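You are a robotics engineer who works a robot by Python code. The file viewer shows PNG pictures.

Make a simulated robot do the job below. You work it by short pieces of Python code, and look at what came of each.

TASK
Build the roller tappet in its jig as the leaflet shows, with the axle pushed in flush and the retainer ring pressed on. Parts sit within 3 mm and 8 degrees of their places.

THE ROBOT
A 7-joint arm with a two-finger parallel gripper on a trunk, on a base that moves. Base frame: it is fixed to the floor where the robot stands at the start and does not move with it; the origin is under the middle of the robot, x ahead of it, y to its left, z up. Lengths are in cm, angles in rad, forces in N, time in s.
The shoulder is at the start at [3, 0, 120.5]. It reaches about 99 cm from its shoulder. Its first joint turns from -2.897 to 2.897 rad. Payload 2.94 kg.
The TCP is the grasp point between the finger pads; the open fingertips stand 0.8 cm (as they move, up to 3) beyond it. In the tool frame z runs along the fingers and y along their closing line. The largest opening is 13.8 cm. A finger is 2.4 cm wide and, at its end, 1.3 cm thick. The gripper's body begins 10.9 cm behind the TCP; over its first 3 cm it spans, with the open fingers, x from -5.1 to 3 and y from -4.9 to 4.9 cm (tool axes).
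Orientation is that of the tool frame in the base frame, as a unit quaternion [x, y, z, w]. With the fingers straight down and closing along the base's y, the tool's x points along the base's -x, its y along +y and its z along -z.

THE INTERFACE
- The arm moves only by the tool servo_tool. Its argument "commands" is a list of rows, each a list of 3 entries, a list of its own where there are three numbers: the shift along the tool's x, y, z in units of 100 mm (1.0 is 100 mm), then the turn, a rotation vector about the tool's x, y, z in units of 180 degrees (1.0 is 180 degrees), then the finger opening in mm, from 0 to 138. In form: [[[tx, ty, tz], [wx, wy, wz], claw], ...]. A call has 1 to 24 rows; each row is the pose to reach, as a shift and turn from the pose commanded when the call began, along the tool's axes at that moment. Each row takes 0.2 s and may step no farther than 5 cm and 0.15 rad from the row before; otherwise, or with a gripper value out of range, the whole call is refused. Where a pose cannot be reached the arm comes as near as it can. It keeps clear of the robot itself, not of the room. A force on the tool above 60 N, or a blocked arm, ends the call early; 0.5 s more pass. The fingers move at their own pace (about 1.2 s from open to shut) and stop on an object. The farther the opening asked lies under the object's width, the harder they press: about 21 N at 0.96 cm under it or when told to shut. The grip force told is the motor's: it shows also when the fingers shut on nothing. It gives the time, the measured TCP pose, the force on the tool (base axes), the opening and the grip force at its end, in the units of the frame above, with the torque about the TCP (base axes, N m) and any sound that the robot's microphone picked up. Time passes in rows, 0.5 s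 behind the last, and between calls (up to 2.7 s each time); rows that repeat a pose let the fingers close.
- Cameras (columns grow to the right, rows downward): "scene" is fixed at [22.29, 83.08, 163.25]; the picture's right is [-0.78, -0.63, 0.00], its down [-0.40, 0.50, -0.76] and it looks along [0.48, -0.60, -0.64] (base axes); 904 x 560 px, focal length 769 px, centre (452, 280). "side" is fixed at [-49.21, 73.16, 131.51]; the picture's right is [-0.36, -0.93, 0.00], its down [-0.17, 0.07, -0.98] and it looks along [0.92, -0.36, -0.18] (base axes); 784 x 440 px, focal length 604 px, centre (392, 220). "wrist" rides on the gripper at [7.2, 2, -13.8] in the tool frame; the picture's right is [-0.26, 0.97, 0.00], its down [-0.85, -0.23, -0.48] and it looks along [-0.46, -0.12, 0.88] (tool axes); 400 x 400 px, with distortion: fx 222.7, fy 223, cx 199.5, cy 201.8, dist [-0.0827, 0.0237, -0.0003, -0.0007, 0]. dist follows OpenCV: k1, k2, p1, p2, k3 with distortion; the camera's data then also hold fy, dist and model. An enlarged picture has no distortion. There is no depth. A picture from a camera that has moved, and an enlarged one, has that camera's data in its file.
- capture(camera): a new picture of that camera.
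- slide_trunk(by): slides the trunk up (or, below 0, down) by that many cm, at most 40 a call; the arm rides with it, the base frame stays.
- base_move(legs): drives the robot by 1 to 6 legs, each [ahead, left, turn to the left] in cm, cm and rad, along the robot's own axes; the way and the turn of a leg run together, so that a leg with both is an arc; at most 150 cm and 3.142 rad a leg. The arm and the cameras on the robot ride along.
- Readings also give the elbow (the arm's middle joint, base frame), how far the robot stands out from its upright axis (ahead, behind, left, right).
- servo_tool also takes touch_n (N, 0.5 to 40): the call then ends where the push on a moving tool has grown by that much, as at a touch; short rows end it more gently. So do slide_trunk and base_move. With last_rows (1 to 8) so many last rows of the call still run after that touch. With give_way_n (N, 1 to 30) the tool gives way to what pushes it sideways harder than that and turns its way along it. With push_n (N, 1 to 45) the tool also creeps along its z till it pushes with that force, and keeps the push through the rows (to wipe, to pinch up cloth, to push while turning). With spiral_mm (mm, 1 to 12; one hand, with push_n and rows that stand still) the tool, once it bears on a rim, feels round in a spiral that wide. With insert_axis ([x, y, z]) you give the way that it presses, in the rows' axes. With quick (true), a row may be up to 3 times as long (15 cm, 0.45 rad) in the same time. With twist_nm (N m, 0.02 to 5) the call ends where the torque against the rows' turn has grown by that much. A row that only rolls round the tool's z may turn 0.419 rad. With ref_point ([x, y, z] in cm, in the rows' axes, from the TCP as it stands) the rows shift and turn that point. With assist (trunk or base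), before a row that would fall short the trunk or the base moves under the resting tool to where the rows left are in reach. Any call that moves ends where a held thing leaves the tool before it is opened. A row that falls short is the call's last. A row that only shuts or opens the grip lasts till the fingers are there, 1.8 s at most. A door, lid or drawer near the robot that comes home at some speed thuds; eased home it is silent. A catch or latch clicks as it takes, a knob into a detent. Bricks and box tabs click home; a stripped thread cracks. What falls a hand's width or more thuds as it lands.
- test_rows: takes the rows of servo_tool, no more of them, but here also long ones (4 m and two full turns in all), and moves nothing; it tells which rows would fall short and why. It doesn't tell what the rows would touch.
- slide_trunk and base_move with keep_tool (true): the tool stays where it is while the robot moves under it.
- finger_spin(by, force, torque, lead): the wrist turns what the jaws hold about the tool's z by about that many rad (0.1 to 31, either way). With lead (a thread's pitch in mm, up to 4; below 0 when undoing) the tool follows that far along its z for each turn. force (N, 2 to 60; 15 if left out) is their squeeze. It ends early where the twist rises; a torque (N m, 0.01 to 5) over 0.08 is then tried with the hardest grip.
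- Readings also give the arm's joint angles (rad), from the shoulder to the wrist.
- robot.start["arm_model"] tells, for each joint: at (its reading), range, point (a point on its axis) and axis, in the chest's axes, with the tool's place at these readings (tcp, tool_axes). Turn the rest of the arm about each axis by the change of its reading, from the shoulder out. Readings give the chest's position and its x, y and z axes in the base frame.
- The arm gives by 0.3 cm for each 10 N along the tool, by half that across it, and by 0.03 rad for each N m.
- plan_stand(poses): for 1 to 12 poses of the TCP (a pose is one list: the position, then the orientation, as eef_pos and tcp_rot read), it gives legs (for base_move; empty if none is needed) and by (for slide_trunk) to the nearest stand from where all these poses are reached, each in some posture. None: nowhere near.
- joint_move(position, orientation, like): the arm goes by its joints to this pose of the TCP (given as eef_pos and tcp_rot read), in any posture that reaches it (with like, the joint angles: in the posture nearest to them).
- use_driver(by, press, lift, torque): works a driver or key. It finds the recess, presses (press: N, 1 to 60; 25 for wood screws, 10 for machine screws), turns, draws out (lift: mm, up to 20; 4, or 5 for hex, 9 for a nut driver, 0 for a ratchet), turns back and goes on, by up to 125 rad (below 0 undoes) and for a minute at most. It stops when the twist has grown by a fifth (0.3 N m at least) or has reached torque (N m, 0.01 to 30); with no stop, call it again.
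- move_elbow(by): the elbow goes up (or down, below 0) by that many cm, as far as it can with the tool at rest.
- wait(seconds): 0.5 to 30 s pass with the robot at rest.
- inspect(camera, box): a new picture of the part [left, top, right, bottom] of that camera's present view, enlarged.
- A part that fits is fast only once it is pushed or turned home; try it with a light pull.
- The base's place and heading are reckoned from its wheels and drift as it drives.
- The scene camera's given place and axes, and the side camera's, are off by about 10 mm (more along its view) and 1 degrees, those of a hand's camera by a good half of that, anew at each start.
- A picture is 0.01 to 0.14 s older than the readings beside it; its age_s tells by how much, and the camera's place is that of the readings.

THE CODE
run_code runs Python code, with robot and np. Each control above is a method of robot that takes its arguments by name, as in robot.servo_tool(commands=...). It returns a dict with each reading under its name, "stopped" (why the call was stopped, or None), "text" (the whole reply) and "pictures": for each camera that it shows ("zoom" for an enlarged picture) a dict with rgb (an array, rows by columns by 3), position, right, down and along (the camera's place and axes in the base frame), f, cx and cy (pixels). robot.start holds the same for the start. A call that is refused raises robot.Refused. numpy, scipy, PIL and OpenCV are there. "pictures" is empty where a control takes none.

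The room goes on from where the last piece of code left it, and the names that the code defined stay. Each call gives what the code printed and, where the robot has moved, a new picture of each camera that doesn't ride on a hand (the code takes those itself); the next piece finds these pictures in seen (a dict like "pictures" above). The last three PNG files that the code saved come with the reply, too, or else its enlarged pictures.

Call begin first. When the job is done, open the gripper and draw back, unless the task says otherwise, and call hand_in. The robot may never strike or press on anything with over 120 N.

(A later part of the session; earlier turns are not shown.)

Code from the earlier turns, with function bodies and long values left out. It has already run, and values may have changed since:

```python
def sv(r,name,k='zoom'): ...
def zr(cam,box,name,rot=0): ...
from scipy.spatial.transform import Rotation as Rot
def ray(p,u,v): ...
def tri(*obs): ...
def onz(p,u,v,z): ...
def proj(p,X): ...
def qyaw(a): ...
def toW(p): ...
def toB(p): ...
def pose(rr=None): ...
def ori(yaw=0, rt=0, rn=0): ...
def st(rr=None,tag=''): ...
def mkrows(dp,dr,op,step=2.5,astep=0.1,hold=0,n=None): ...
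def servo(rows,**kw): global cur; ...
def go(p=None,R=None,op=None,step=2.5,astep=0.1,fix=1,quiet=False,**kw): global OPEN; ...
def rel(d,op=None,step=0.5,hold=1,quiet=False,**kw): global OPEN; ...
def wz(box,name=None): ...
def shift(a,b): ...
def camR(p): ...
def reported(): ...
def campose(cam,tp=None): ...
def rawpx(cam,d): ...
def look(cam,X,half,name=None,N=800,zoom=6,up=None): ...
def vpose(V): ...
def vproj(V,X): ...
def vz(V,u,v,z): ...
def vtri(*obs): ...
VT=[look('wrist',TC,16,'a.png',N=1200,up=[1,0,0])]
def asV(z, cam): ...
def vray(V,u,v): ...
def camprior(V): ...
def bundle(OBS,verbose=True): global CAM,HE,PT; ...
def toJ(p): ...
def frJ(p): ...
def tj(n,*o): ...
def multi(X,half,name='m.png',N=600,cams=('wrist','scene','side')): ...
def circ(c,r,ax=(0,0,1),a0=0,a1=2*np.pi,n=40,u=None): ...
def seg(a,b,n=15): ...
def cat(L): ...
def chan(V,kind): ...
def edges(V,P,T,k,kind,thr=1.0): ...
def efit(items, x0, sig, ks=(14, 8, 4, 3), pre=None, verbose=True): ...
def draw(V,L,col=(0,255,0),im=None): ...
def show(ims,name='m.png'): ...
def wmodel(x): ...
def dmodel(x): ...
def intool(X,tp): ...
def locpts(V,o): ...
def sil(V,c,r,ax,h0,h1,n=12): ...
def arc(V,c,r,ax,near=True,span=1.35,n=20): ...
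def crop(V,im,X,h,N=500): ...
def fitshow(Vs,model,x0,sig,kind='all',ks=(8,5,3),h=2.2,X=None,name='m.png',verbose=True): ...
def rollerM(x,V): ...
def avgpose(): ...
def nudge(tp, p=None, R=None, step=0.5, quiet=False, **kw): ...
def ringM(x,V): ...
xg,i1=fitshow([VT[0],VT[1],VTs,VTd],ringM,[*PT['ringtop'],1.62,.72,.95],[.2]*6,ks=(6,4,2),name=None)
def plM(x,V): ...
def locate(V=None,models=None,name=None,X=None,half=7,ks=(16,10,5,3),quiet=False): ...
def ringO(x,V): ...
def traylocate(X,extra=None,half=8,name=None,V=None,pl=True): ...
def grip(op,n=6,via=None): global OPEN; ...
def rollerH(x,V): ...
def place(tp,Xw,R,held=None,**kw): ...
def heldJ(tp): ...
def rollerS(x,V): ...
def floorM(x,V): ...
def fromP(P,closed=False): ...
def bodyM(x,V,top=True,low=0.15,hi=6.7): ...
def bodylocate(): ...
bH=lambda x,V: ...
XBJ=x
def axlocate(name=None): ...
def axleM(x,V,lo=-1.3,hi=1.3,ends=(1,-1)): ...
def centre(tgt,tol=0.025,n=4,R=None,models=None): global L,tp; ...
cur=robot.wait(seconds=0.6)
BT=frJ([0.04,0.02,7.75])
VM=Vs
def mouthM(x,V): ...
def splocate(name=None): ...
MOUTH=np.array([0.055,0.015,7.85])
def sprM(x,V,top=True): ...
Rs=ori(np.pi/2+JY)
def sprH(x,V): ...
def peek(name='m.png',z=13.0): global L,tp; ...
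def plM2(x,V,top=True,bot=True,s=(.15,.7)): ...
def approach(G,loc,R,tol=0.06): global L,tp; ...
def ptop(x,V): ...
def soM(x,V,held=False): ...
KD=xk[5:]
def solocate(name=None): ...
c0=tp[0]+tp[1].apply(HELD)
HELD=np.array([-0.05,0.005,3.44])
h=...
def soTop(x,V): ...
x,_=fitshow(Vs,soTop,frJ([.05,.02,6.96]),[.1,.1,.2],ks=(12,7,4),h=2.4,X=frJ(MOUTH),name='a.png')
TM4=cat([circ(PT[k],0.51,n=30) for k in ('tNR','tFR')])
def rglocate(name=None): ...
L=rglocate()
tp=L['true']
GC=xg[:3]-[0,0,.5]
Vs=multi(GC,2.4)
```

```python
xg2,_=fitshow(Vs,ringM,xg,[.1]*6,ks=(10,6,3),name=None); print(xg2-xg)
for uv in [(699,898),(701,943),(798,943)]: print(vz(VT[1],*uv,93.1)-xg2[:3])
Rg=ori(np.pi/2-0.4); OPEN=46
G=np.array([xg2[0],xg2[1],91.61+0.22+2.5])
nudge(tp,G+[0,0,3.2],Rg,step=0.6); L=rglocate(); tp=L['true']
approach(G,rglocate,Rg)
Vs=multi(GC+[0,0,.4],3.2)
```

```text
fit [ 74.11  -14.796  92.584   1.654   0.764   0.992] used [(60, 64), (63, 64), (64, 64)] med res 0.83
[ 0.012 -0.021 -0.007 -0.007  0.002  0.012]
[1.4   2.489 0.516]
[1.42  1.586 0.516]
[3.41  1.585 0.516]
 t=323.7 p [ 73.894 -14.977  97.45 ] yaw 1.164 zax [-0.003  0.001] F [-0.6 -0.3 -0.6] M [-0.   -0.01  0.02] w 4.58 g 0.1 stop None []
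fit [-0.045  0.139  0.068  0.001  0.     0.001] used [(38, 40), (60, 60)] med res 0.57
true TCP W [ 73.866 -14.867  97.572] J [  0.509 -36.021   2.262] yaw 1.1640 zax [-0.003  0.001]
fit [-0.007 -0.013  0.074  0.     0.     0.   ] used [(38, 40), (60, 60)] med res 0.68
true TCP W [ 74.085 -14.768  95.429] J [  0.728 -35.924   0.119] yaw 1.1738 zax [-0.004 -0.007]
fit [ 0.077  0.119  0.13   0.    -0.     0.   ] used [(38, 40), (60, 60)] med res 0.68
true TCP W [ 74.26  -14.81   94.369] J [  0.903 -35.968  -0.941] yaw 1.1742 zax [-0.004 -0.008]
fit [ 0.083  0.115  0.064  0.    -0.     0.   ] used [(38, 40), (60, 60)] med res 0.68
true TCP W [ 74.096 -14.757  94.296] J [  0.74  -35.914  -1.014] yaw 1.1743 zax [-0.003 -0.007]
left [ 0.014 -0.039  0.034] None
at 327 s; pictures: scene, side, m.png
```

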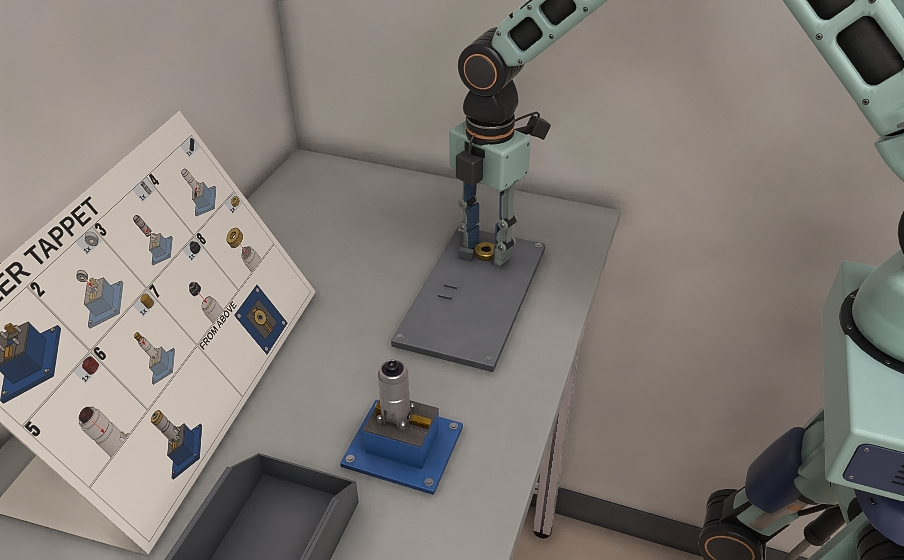

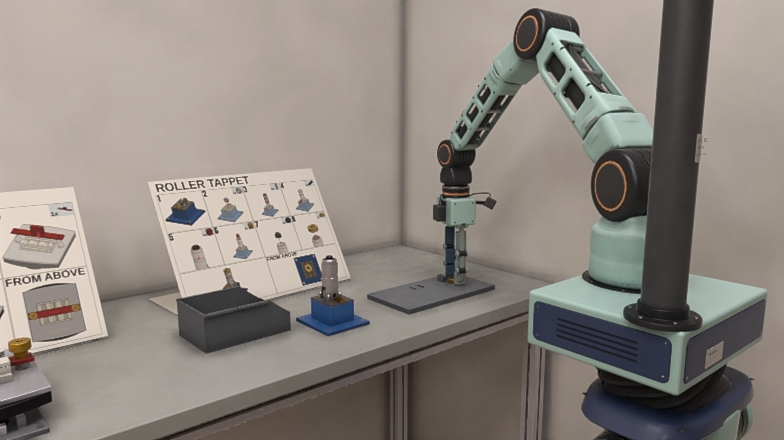

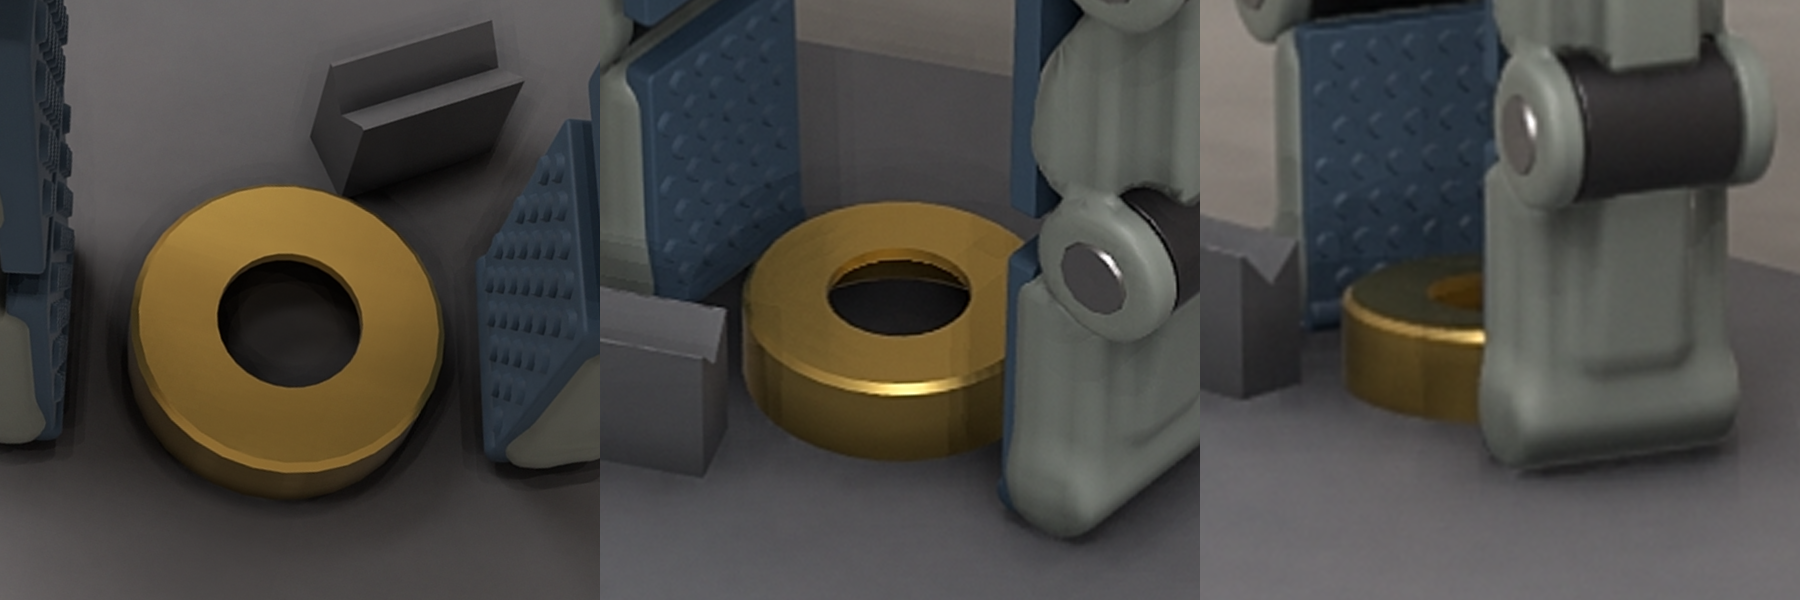

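```python
grip(37,3); grip(22,5)
HELD=intool([xg2[0],xg2[1],91.6],tp); HELD[1]=0.015; print(HELD)
rel([0,0,2.2],step=0.4)
assert 3.1<cur['width']<3.5
go([74.1,-14.8,109.5],step=2,fix=0,quiet=True)
go(frJ([0.05,0,14.0]),Rs,step=2,fix=0)
L=locate(quiet=True); tp=L['true']
place(tp,frJ(MOUTH+[0,0,1.1]),Rs,step=0.4)
L=locate(quiet=True); tp=L['true']; c0=tp[0]+tp[1].apply(HELD); print(toJ(c0))
Vs=multi(c0,2.8,None); Vs[0]['pose']=L['pose']
def rgM(x,V,held=True):
    c=x[:3];Z=Rot.from_rotvec([x[3],x[4],0]).apply([0,0,1.]);r,rh,h=1.658,.763,.985
    if V['cam']=='side': L=[arc(V,c,r,Z,True,1.3,24),sil(V,c,r,Z,.05,.25 if held else .85,4 if held else 8)]+([] if held else [arc(V,c+Z*h,r-.07,Z,False,1.1,24)])
    else: L=[arc(V,c,r,Z,True,.9,20),circ(c+Z*h,rh,Z,n=24),arc(V,c+Z*(h-.05),r-.01,Z,False,.9,20)]
    return cat(L)
x,_=fitshow(Vs,rgM,[*c0,0,0],[.1,.1,.1,.02,.02],ks=(12,7,4),h=2.8,X=c0); print('ring J',toJ(x[:3]),intool(x[:3],tp))
```

```text
grip t=328.7 p [ 73.907 -14.907  94.22 ] yaw 1.175 zax [-0.006 -0.007] F [-0.6  0.1  0.2] M [-0.01  0.   -0.01] w 3.74 g 0.2 stop None []
grip t=330.7 p [ 73.907 -14.907  94.22 ] yaw 1.175 zax [-0.006 -0.007] F [-0.6  0.4  0.5] M [ 0.    0.01 -0.03] w 3.32 g 20.9 stop None []
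[0.009 0.015 2.697]
 t=332.3 p [ 74.036 -14.751  96.38 ] yaw 1.175 zax [-0.006 -0.007] F [-0.8 -0.1 -0.3] M [ 0.03 -0.04 -0.02] w 3.32 g 20.5 stop None []
 t=338.6 p [ 72.974  21.313 109.27 ] yaw 1.580 zax [0.008 0.003] F [-0.3 -0.5  0.7] M [-0.02 -0.05  0.  ] w 3.32 g 20.0 stop None []
true TCP W [ 73.087  21.332 109.319] J [ 0.128  0.185 14.009] yaw 1.5799 zax [0.008 0.003]
 t=340.1 p [ 72.879  21.103 106.87 ] yaw 1.580 zax [-0.003  0.   ] F [ 0.8 -0.1  0. ] M [ 0.02 -0.02 -0.01] w 3.32 g 20.2 stop None []
true TCP W [ 73.024  21.107 106.98 ] J [ 0.062 -0.04  11.67 ] yaw 1.5809 zax [-0.001 -0.   ]
[ 0.045 -0.051  8.973]
fit [ 72.998  21.041 104.321  -0.001   0.001] used [(64, 64), (61, 64), (9, 32)] med res 0.59
ring J [ 0.035 -0.105  9.011] [0.064 0.025 2.659]
at 340 s; pictures: scene, side, m.png
```

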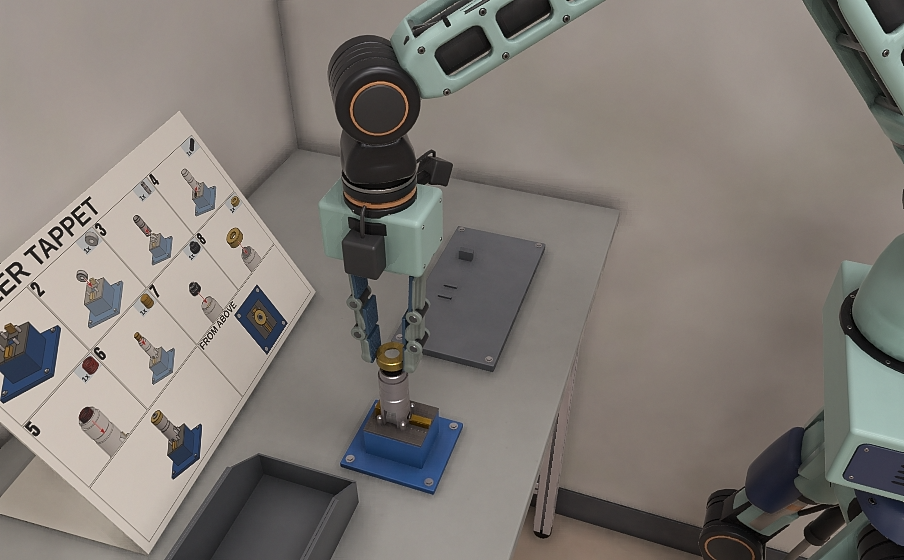

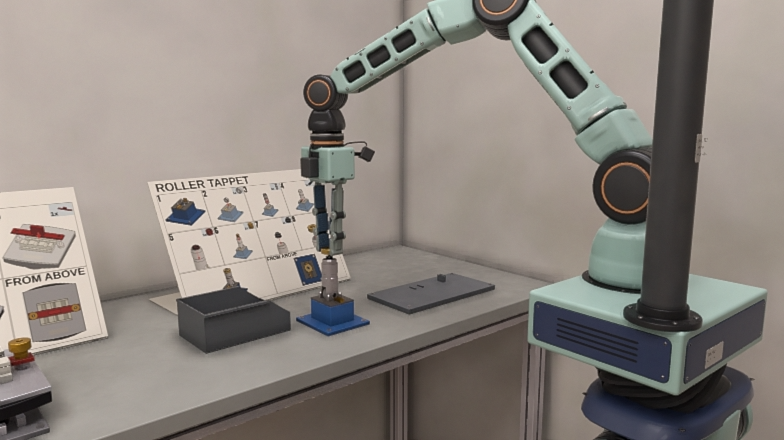

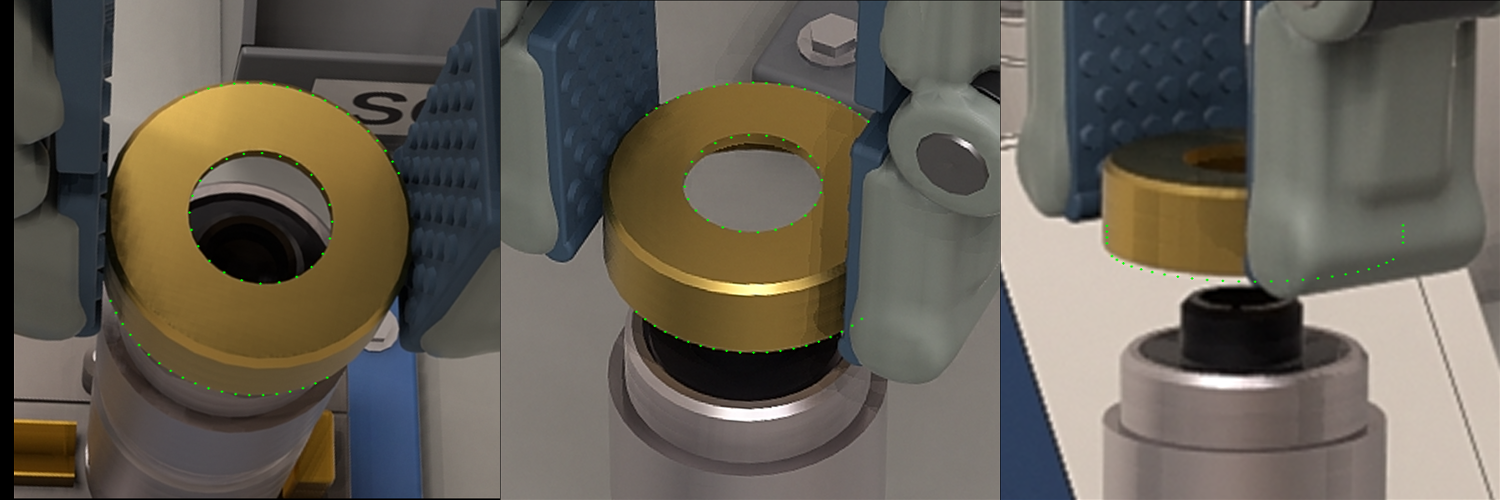

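```python
def rgH(x,V):
    P,T=rgM(x,V)
    if V['cam']=='side':
        m=(P-np.array(x[:3]))@vpose(V)[1].apply([1,0,0])<-0.15; return P[m],T[m]
    return P,T
x,_=fitshow(Vs,rgH,[*c0,0,0],[.1,.1,.1,.02,.02],'gold',ks=(12,7,4),h=2.8,X=c0,name='a.png'); print('ring J',toJ(x[:3]),intool(x[:3],tp))
nk,_=fitshow(Vs[1:],lambda x,V:cat([sil(V,[x[0],x[1],95.31],1.595,(0,0,1),6.0,6.9,10)]),frJ(MOUTH)[:2],[.1,.1],ks=(8,4),name=None); print('body upper part',toJ([*nk,95.31]))
HELD=(intool(x[:3],tp)+np.array([0.02,0.02,2.68]))/2; print(HELD)
place(tp,frJ(MOUTH+[0,0,0.25]),None or tp[1],step=0.15,touch_n=3)
h=centre(MOUTH[:2]+[0,0.01],tol=0.035,n=4)
rel([0,0,-(h[2]-7.0)],step=0.05,hold=0,touch_n=6); print(cur['text'][-150:])
h=centre(MOUTH[:2],n=1)
Vs=multi(frJ(MOUTH),2.8)
```

```text
fit [ 73.001  21.06  104.327  -0.004  -0.007] used [(64, 64), (60, 64), (7, 16)] med res 1.14
ring J [ 0.038 -0.087  9.017] [0.045 0.022 2.653]
fit [72.999 21.179] used [(19, 20), (16, 20)] med res 0.36
body upper part [0.038 0.032 0.   ]
[0.033 0.021 2.666]
 t=342.2 p [ 73.156  21.229 106.01 ] yaw 1.580 zax [-0.003  0.   ] F [-0.3  0.3 -0.3] M [-0.02  0.01 -0.03] w 3.32 g 20.5 stop None []
true TCP W [ 73.121  21.283 106.038] J [ 0.161  0.135 10.728] yaw 1.5805 zax [-0.002 -0.   ]
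   held [0.136 0.102 8.061]
true TCP W [ 73.071  21.132 106.043] J [ 0.109 -0.016 10.733] yaw 1.5806 zax [-0.001 -0.   ]
   held [ 0.085 -0.049  8.067]
true TCP W [ 73.071  21.152 106.044] J [ 0.109  0.005 10.734] yaw 1.5806 zax [-0.002 -0.001]
   held [ 0.085 -0.029  8.067]
true TCP W [ 73.068  21.147 106.045] J [ 0.107  0.    10.735] yaw 1.5805 zax [-0.001 -0.001]
   held [ 0.082 -0.034  8.069]
 t=348.5 p [ 73.011  21.237 104.96 ] yaw 1.580 zax [-0.006  0.001] F [-1.2  0.7 -0.6] M [-0.04  0.04 -0.03] w 3.32 g 20.2 stop None []
.9, 28.3, 28.3, 28.3]
chest position: [18.31, 6.37, 120.31]
chest axes: [[0.9427, 0.3337, 0.0002], [-0.3337, 0.9427, 0.0001], [-0.0001, -0.0001, 1.0]]
true TCP W [ 73.105  21.232 105.011] J [0.144 0.085 9.701] yaw 1.5806 zax [-0.003 -0.   ]
   held [0.116 0.052 7.035]
at 349 s; pictures: scene, side, a.png, m.png
```

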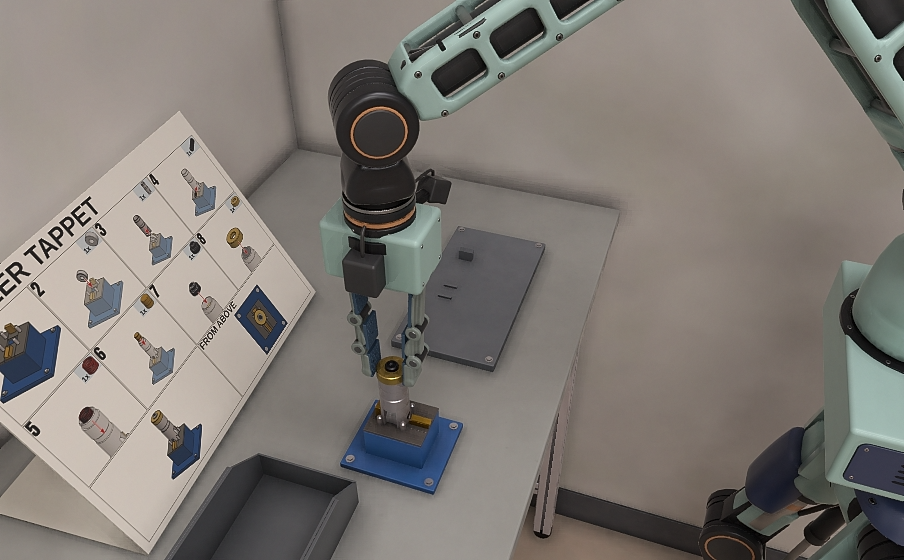

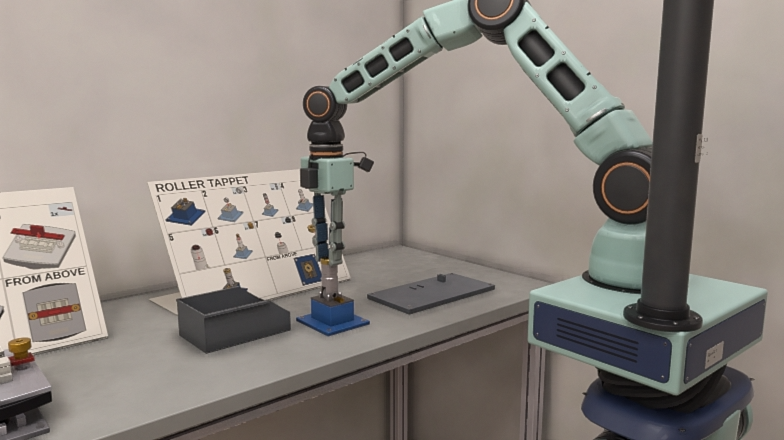

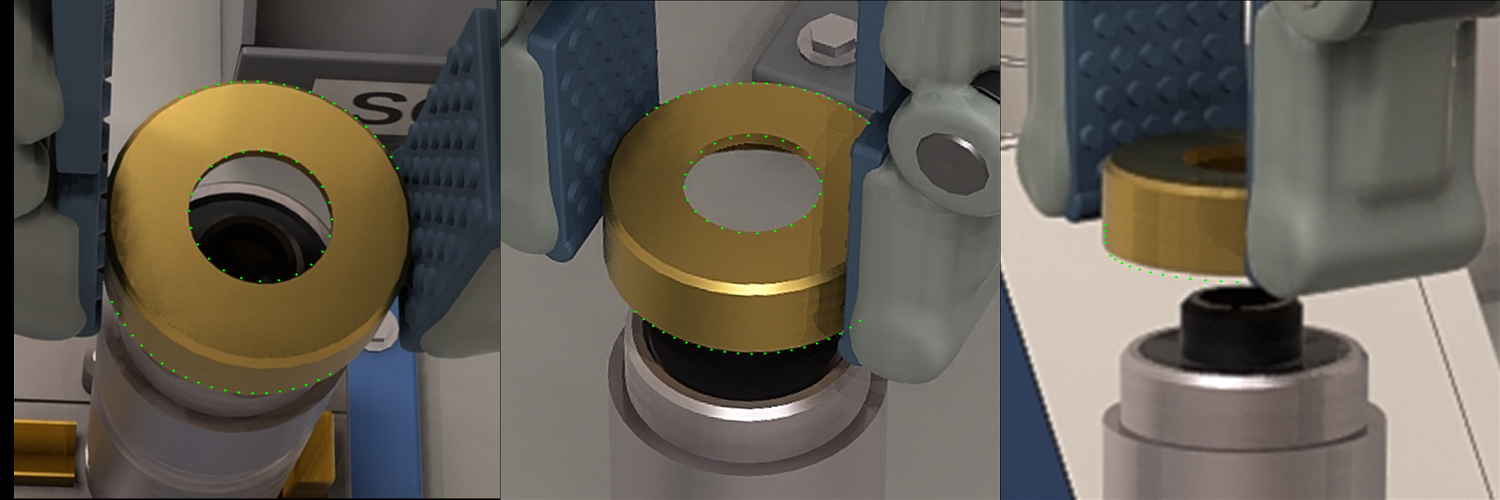

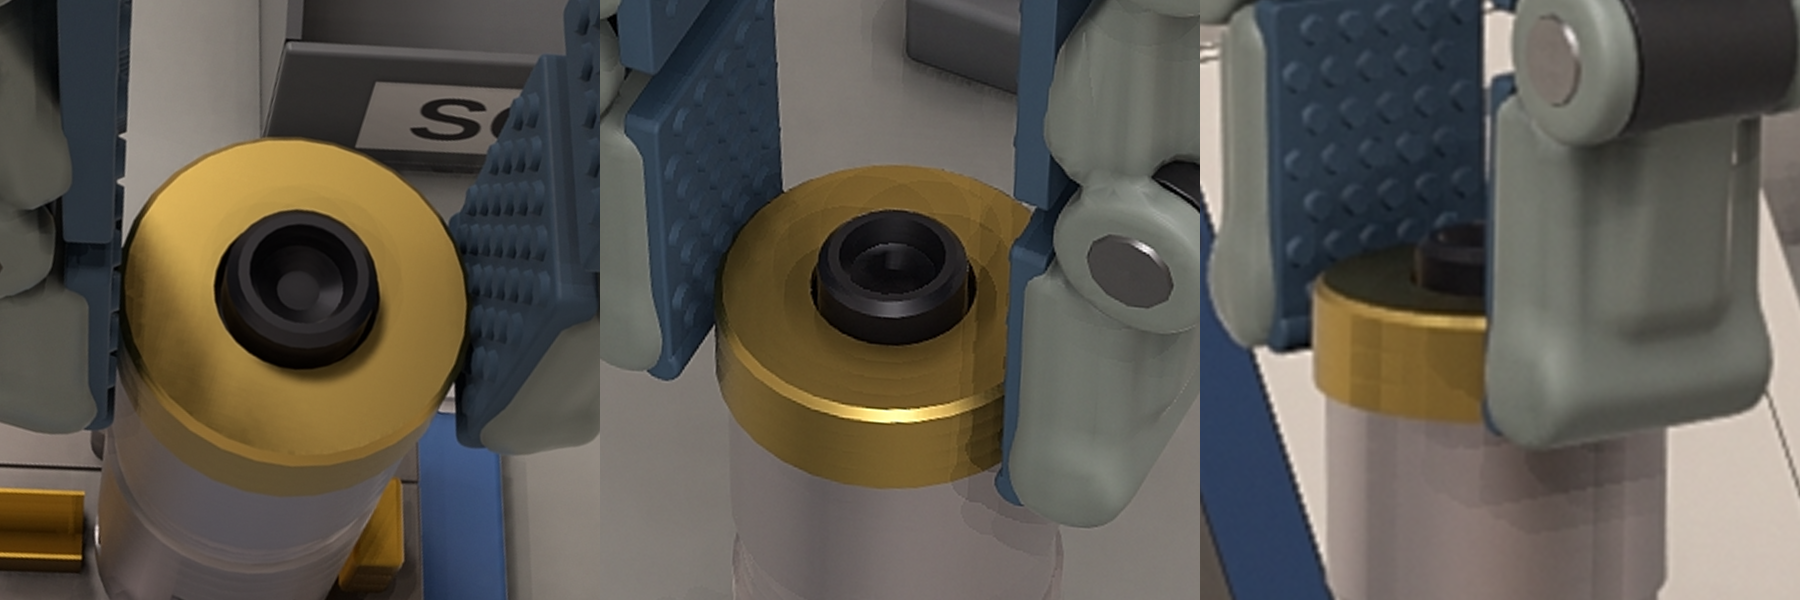

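```python
KNOWN=set(cur.keys())
def extra(): 
    k=[(k,cur[k]) for k in cur if k not in KNOWN]
    ls=[l for l in cur['text'].split('\n') if any(w in l.lower() for w in ('sound','click','heard','microph','snap'))]
    if k or ls: print('   EXTRA',k,ls)
rel([-0.05,-0.02,0],step=0.1,quiet=True)
for i in range(7):
    rel([0,0,-0.1],step=0.04,hold=3); extra()
    if cur['stopped'] or cur['contact_force'][2]>17: break
h=centre(MOUTH[:2],n=1)
Vs=multi(frJ(MOUTH),2.8)
```

```text
t=350.3 p [ 72.978  21.142 104.93 ] yaw 1.580 zax [-0.001  0.002] F [1.2 1.2 2.8] M [ 0.   -0.02  0.01] w 3.32 g 20.1 stop None []
   EXTRA [('mean force', [1.15, 0.05, 2.28])] []
 t=351.6 p [ 72.972  21.155 104.93 ] yaw 1.580 zax [0.002 0.001] F [ 0.7 -0.9  6. ] M [-0.08 -0.01  0.02] w 3.32 g 20.2 stop None []
   EXTRA [('mean force', [1.78, -0.99, 6.25])] []
 t=352.9 p [ 72.978  21.142 104.93 ] yaw 1.580 zax [0.002 0.001] F [ 0.6 -0.   7.7] M [-0.01 -0.01  0.01] w 3.32 g 19.7 stop None []
   EXTRA [('mean force', [0.76, 0.38, 6.41])] []
 t=354.2 p [ 72.978  21.142 104.93 ] yaw 1.580 zax [0. 0.] F [-0.2 -0.8  6.4] M [ 0.01 -0.    0.  ] w 3.32 g 20.6 stop None []
   EXTRA [('mean force', [0.12, -0.32, 6.62])] []
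 t=355.5 p [ 72.978  21.142 104.93 ] yaw 1.580 zax [0.002 0.001] F [-0.3 -0.8  9.7] M [-0.07  0.05  0.05] w 3.32 g 20.9 stop None []
   EXTRA [('mean force', [0.24, -1.01, 9.98])] []
 t=356.8 p [ 72.978  21.142 104.93 ] yaw 1.580 zax [0.002 0.001] F [-0.3 -0.1 11.3] M [-0.04  0.06 -0.01] w 3.32 g 20.6 stop None []
   EXTRA [('mean force', [-0.16, -0.78, 11.77])] []
 t=358.1 p [ 72.968  21.146 104.92 ] yaw 1.580 zax [0.003 0.002] F [-1.  -1.6 13.7] M [-0.04  0.09 -0.01] w 3.32 g 20.3 stop None []
   EXTRA [('mean force', [-0.06, -1.14, 13.44])] []
true TCP W [ 73.004  21.217 104.998] J [0.044 0.07  9.688] yaw 1.5799 zax [0.004 0.001]
   held [0.032 0.04  7.021]
at 358 s; pictures: scene, side, m.png
```

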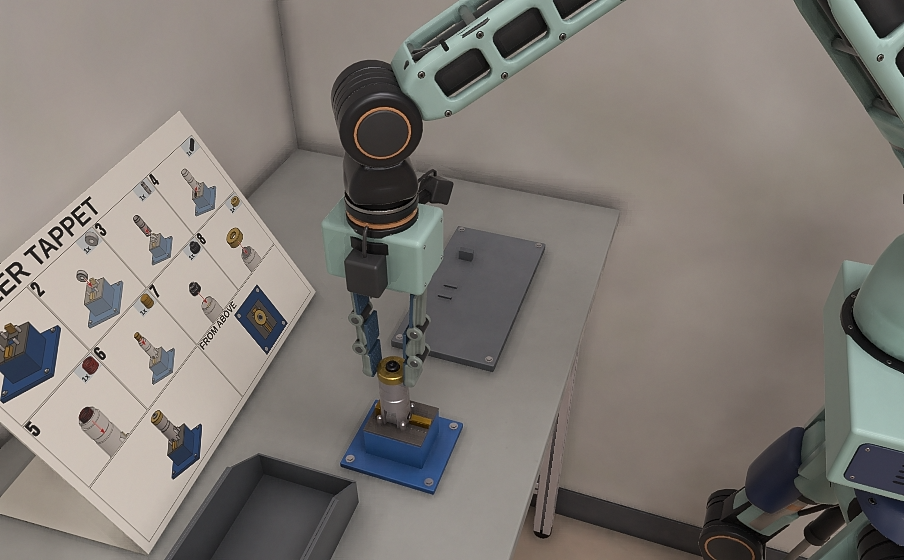

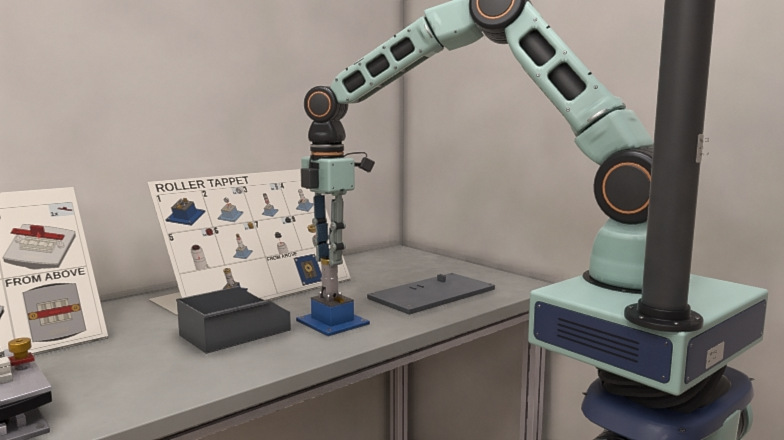

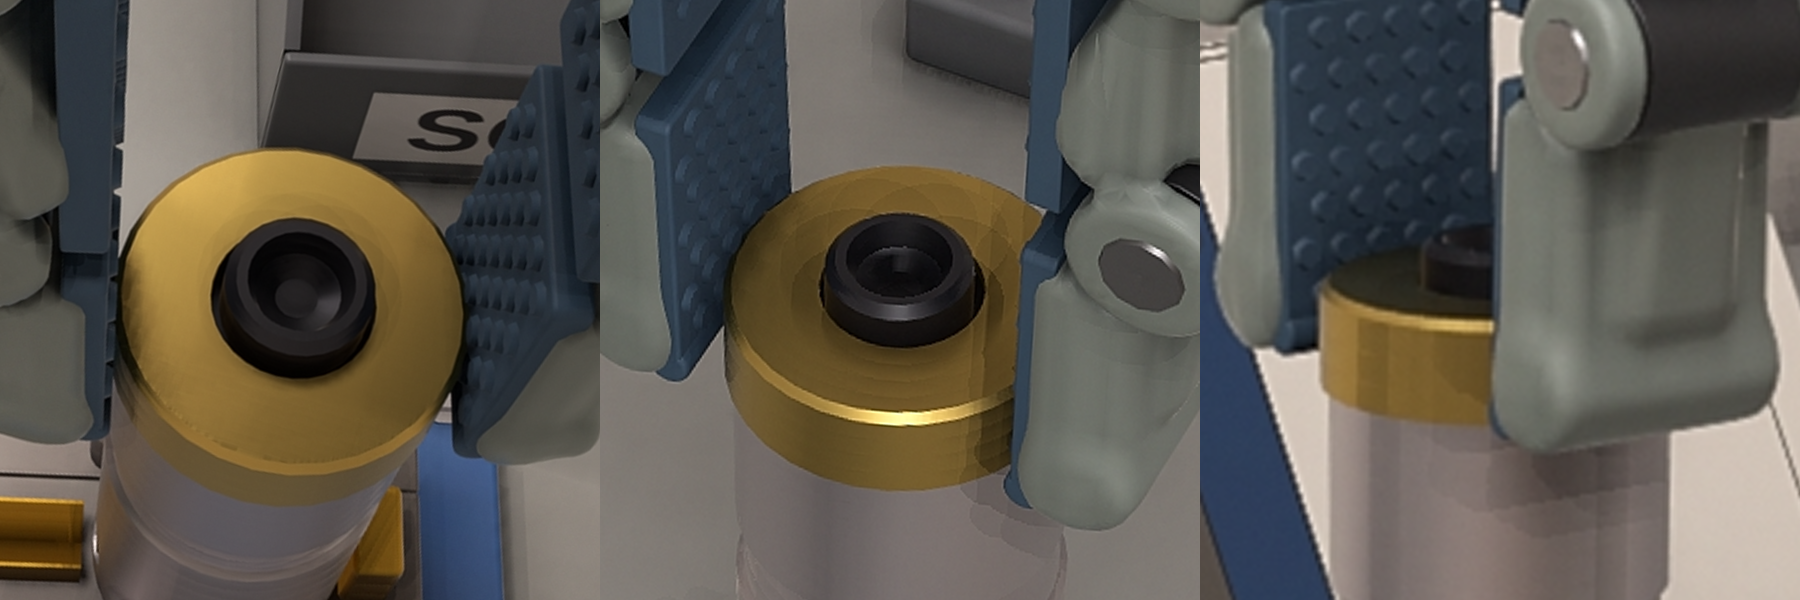

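```python
KNOWN.add('mean force')
tot=0.7
for i in range(5):
    rel([0,0,-0.1],step=0.04,hold=3); extra(); tot+=0.1
    if cur['stopped'] or cur['mean force'][2]>21: break
h=centre(MOUTH[:2],n=1)
B0=look('side',frJ([0,0,4]),5)
for i in range(14):
    rel([0,0,0.15],step=0.05,hold=3,quiet=True); p,_=pose(); print(p[2].round(2),toW(cur['mean force']).round(1))
    if cur['mean force'][2]<0.8: break
rel([0,0,0.2],step=0.05,hold=3,quiet=True); cur=robot.wait(seconds=1.0); st(); print(cur.get('mean force'))
h=centre(MOUTH[:2],n=1)
B1=look('side',frJ([0,0,4]),5); show([B0['rgb'],B1['rgb']])
```

```text
t=359.4 p [ 73.024  21.306 104.98 ] yaw 1.580 zax [0.003 0.002] F [-0.1 -1.  14.9] M [-0.05 -0.    0.01] w 3.32 g 20.3 stop None []
 t=360.7 p [ 73.024  21.306 104.98 ] yaw 1.580 zax [0.003 0.002] F [-1.  -0.9 14. ] M [-0.05 -0.02 -0.03] w 3.32 g 20.7 stop None []
 t=362.0 p [ 72.944  21.228 104.71 ] yaw 1.580 zax [0.003 0.002] F [ 0.  -0.5 12.1] M [-0.05 -0.07 -0.04] w 3.27 g 20.6 stop None []
 t=363.3 p [ 72.944  21.228 104.71 ] yaw 1.578 zax [0.006 0.002] F [-0.1 -0.3 13.3] M [-0.02 -0.03 -0.02] w 3.27 g 20.3 stop None []
 t=364.6 p [ 72.944  21.228 104.7  ] yaw 1.578 zax [0.006 0.002] F [ 0.1 -0.7 15.6] M [-0.03 -0.01 -0.03] w 3.27 g 20.1 stop None []
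true TCP W [ 72.995  21.236 104.669] J [0.034 0.09  9.359] yaw 1.5794 zax [0.006 0.001]
   held [0.03  0.06  6.693]
104.7 [ 0.7 -2.2 13.7]
104.7 [-0.3  0.7 11.7]
104.7 [ 0.8 -0.1  7.7]
104.7 [ 0.6 -0.8  4.4]
104.7 [ 0.4 -0.1  2.5]
104.71 [ 0.9  0.5 -0.2]
 t=376.3 p [ 73.093  21.261 104.72 ] yaw 1.581 zax [-0.006 -0.002] F [-0.1 -0.5 -4.8] M [-0.04  0.03  0.  ] w 3.27 g 20.5 stop None []
[-0.19, -0.84, -4.66]
true TCP W [ 73.081  21.299 104.776] J [0.121 0.151 9.466] yaw 1.5807 zax [-0.006 -0.003]
   held [0.085 0.112 6.8  ]
at 376 s; pictures: scene, side, m.png
```

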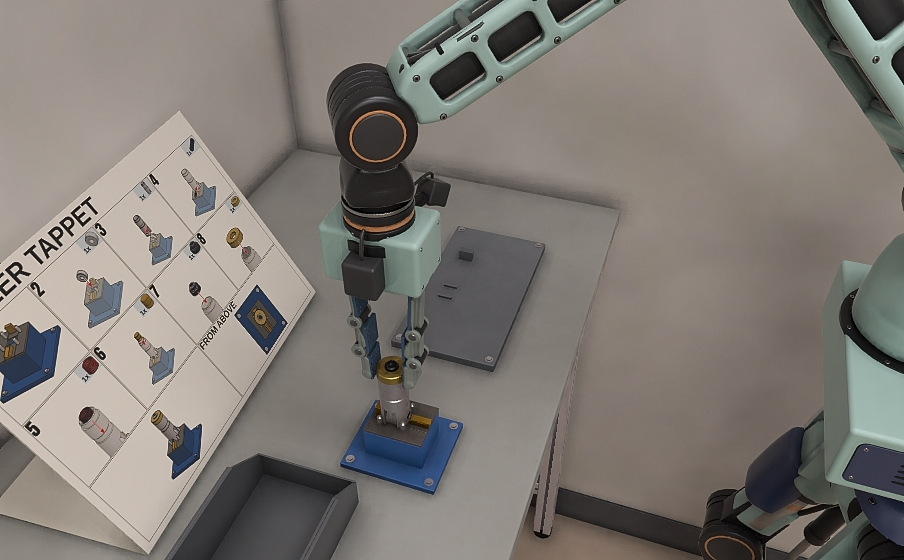

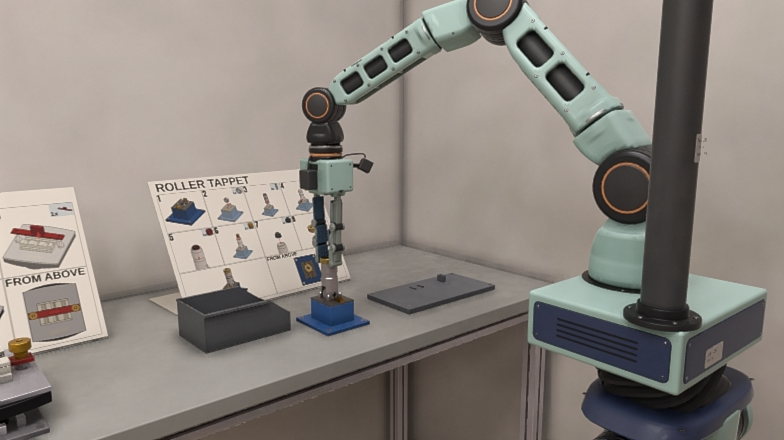

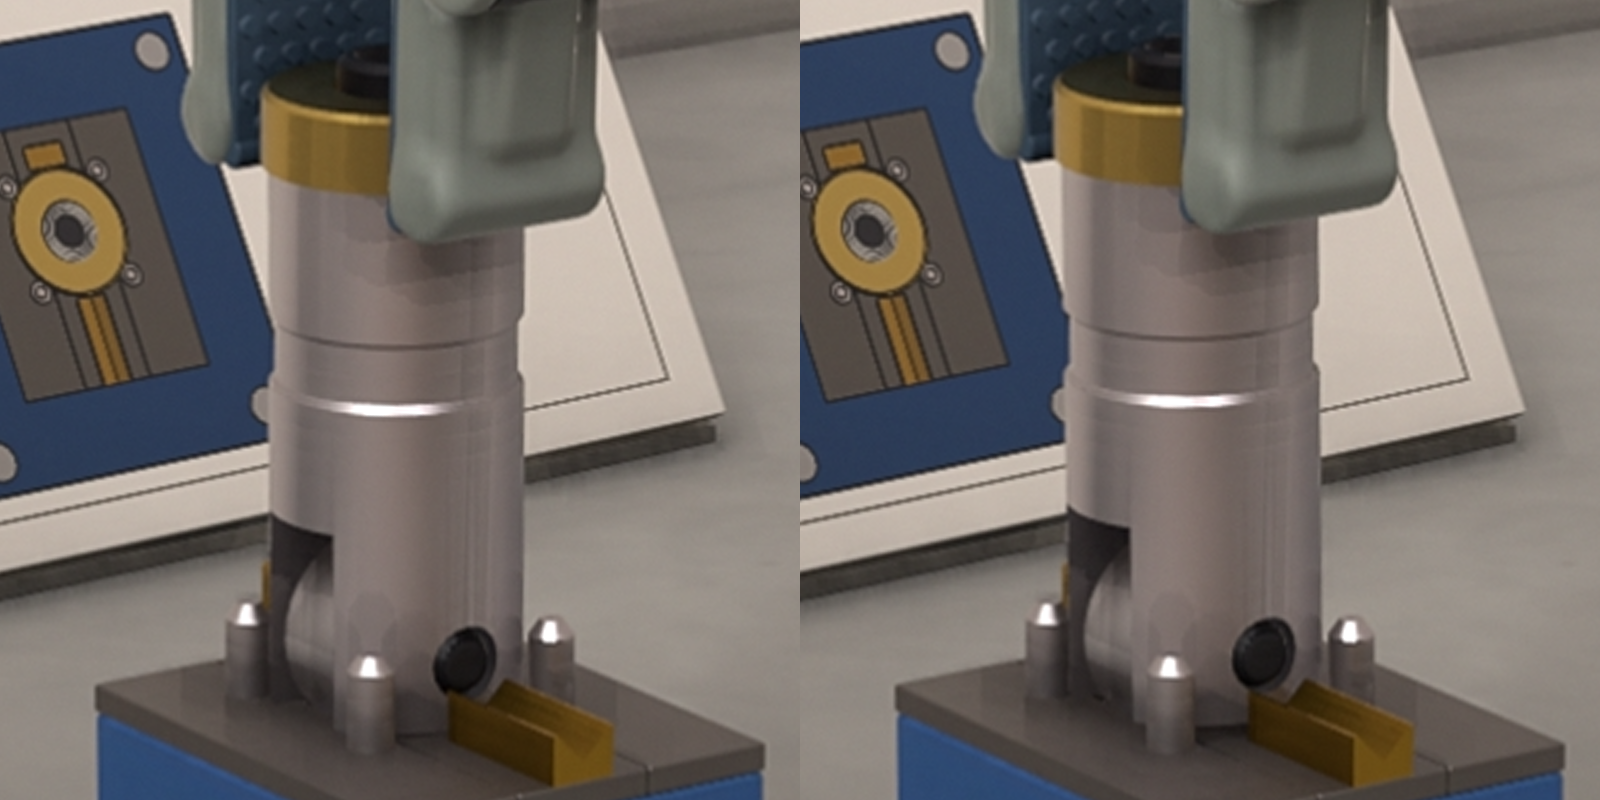

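```python
rel([-0.05,-0.07,-0.22],step=0.04,hold=3)
grip(44,8)
rel([0,0,3],step=0.5)
rel([0,0,1.5],op=80,step=0.5,hold=3)
L=locate(quiet=True); tp=L['true']
Vs=multi(frJ(MOUTH-[0,0,.3]),2.6,None); Vs[0]['pose']=L['pose']
x,_=fitshow(Vs,lambda x,V:rgM(x,V,False),[*frJ([.05,.02,6.95]),0,0],[.1,.1,.3,.03,.03],ks=(20,10,5,3),h=2.6,X=frJ(MOUTH-[0,0,.3]),name='a.png'); print('ring J',toJ(x[:3]))
x2,_=fitshow(Vs,soTop,frJ([.05,.02,6.96]),[.1,.1,.2],ks=(12,7,4),name=None); print('socket base J',toJ(x2[:3]))
sh,_=fitshow([VM[2]],lambda x,V:arc(V,frJ([.045,.02,x[0]]),1.595,(0,0,1),True,.9,20),[7.02],[.2],ks=(8,4),h=2.2,X=BT,name='b.png')
Vb=multi(frJ([0,0,3.8]),5.2,None); Vb[0]['pose']=L['pose']
xb2,_=fitshow(Vb,lambda x,V:bodyM(x,V,top=False,hi=6.4),XBJ,[.1,.1,.1,.03,.005,.005],ks=(8,5,3),h=5,X=frJ([0,0,3.8])); print('body J',toJ(xb2[:3]))
```

```text
t=378.2 p [ 72.918  21.184 104.68 ] yaw 1.578 zax [ 0.001 -0.002] F [1.5 1.3 0.4] M [ 0.05 -0.2   0.  ] w 3.27 g 20.2 stop None []
grip t=380.8 p [ 72.82   21.176 104.71 ] yaw 1.581 zax [-0.003 -0.002] F [-0.2 -0.2 -0.1] M [-0.02  0.02  0.  ] w 4.41 g 0.1 stop None []
 t=382.5 p [ 72.77   21.183 107.63 ] yaw 1.581 zax [-0.    -0.003] F [ 0.2 -0.1  0.7] M [-0.    0.02  0.  ] w 4.41 g 0.0 stop None []
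 t=384.0 p [ 72.834  21.034 109.18 ] yaw 1.581 zax [-0.    -0.003] F [ 0.8 -0.1 -0.3] M [ 0.03  0.01 -0.02] w 7.97 g 0.0 stop None []
true TCP W [ 72.889  21.096 109.198] J [-0.073 -0.05  13.888] yaw 1.5808 zax [-0.001 -0.002]
fit [ 72.934  21.099 102.375   0.002   0.008] used [(60, 64), (57, 64), (60, 64)] med res 0.64
ring J [-0.028 -0.047  7.065]
fit [ 72.965  21.125 102.289] used [(16, 16), (16, 16), (16, 16)] med res 0.79
socket base J [ 0.004 -0.021  6.979]
fit [7.056] used [(20, 20)] med res 0.26
fit [72.946 21.099 95.391  0.006  0.002  0.003] used [(48, 53), (50, 53), (61, 67)] med res 0.40
body J [-0.016 -0.047  0.081]
at 384 s; pictures: scene, side, a.png, b.png, m.png
```

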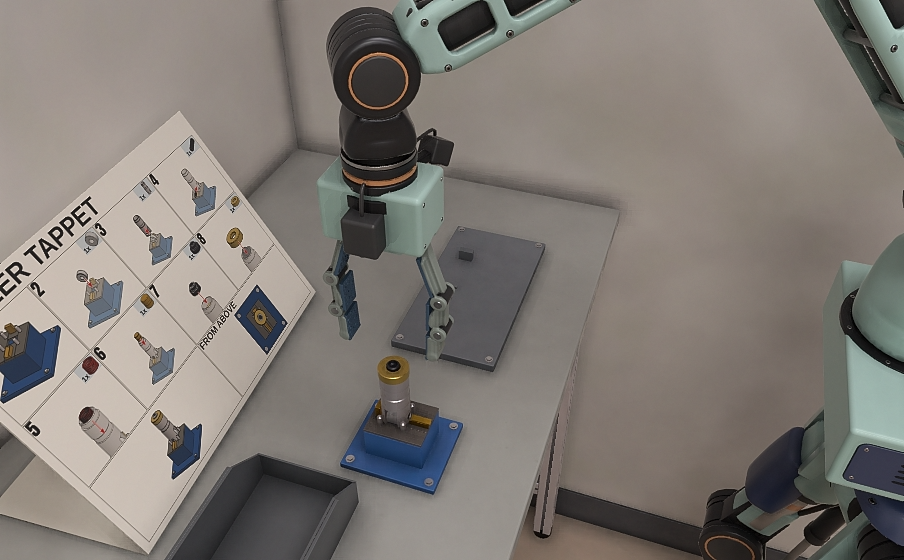

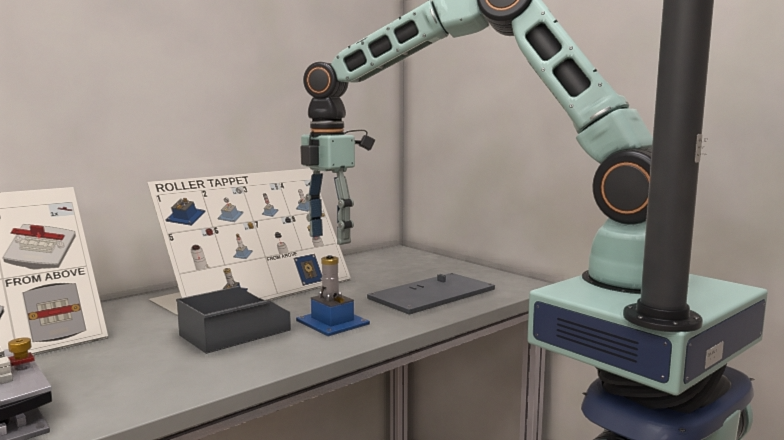

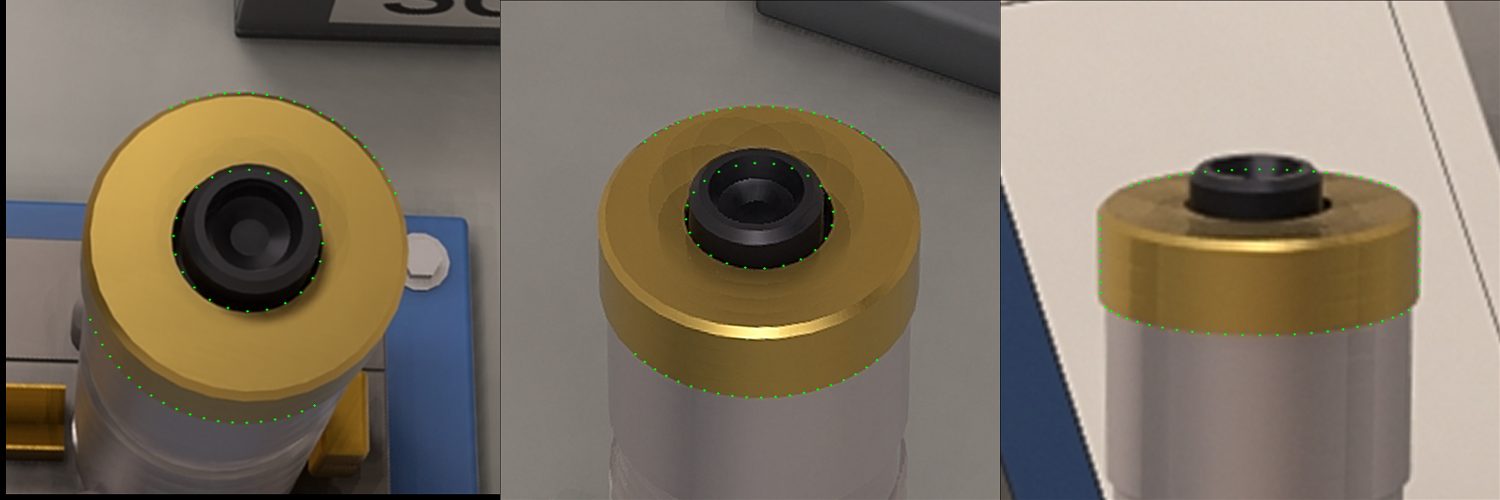

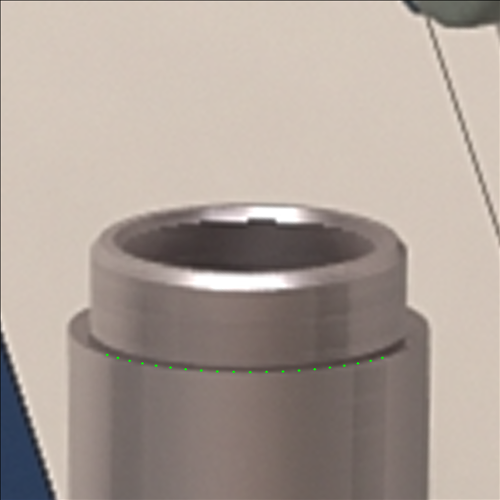

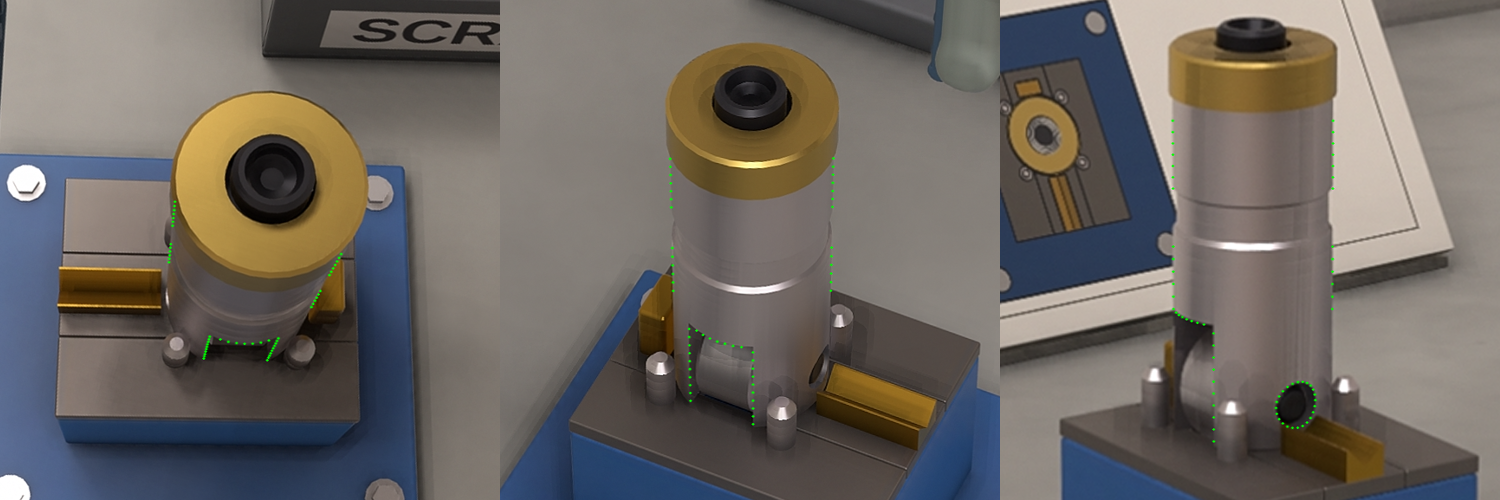

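```python
RC=np.array([-0.02,-0.04,8.05]); HELD=np.array([0,0.015,2.48]); OPEN=18
place(tp,frJ(RC+[0,0,1.0]),Rs,step=0.5); rel([0,0,0],hold=4,quiet=True)
h=centre(RC[:2],tol=0.05,n=4,R=Rs)
rel([0,0,-(h[2]-RC[2]+0.15)],step=0.07,hold=0,touch_n=3)
h=centre(RC[:2],n=1)
Vs=multi(frJ(RC),2.8,'a.png')
for i in range(10):
    rel([0,0,-0.15],step=0.05,hold=3,quiet=True); print(pose()[0],toW(cur['mean force']).round(1),cur['width']); extra()
    if cur['stopped'] or cur['mean force'][2]>28 or np.linalg.norm(cur['mean force'][:2])>6: break
cur=robot.wait(seconds=1.0); st(); extra()
h=centre(RC[:2],n=1)
Vs=multi(frJ(RC),2.8)
```

```text
t=385.4 p [ 72.962  21.158 106.83 ] yaw 1.581 zax [-0.003 -0.002] F [0.  0.6 0.2] M [ 0.01 -0.    0.01] w 1.87 g 0.1 stop None []
true TCP W [ 73.055  21.12  106.843] J [ 0.093 -0.027 11.533] yaw 1.5810 zax [-0.003 -0.003]
   held [ 0.072 -0.036  9.053]
true TCP W [ 73.016  21.205 106.822] J [ 0.055  0.058 11.512] yaw 1.5811 zax [-0.003 -0.003]
   held [0.034 0.051 9.032]
true TCP W [ 72.94   21.073 106.946] J [-0.022 -0.073 11.636] yaw 1.5810 zax [-0.001 -0.003]
   held [-0.041 -0.079  9.156]
 t=391.4 p [ 72.803  21.066 105.85 ] yaw 1.581 zax [-0.003 -0.002] F [-0.3 -0.2  0.9] M [-0.01  0.   -0.02] w 1.87 g 0.0 stop stopped in row 16: the force on the tool changed by as much as was asked; the commanded pose now lies on the row's line, as far along as the tool got []
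true TCP W [ 72.881  21.099 105.896] J [-0.081 -0.046 10.586] yaw 1.5811 zax [-0.002 -0.002]
   held [-0.102 -0.052  8.106]
[ 72.819  21.081 105.83 ] [-1.  -0.9  4.2] 1.81
[ 72.816  21.103 105.83 ] [ 0.3 -1.6  6.3] 1.81
[ 72.806  21.075 105.83 ] [-0.5 -0.4  7.6] 1.81
[ 72.806  21.075 105.83 ] [-0.5 -1.3 11.8] 1.81
[ 72.806  21.075 105.82 ] [-0.6 -0.8 13.9] 1.81
[ 72.793  21.069 105.82 ] [ 0.2  0.8 15.2] 1.81
[ 72.79  21.06 105.82] [ 0.2  1.3 17.3] 1.81
[ 72.803  21.066 105.81 ] [-1.9 -0.  23. ] 1.81
[ 72.803  21.066 105.81 ] [-1.8 -0.4 26.8] 1.83
[ 72.793  21.069 105.81 ] [-1.7 -2.1 28.6] 1.83
 t=407.4 p [ 72.793  21.069 105.81 ] yaw 1.581 zax [0.004 0.001] F [-2.4 -1.8 27.8] M [-0.05  0.06  0.03] w 1.83 g 0.1 stop None []
true TCP W [ 72.874  21.096 105.85 ] J [-0.088 -0.049 10.54 ] yaw 1.5809 zax [0.006 0.   ]
   held [-0.088 -0.048  8.06 ]
at 407 s; pictures: scene, side, a.png, m.png
```

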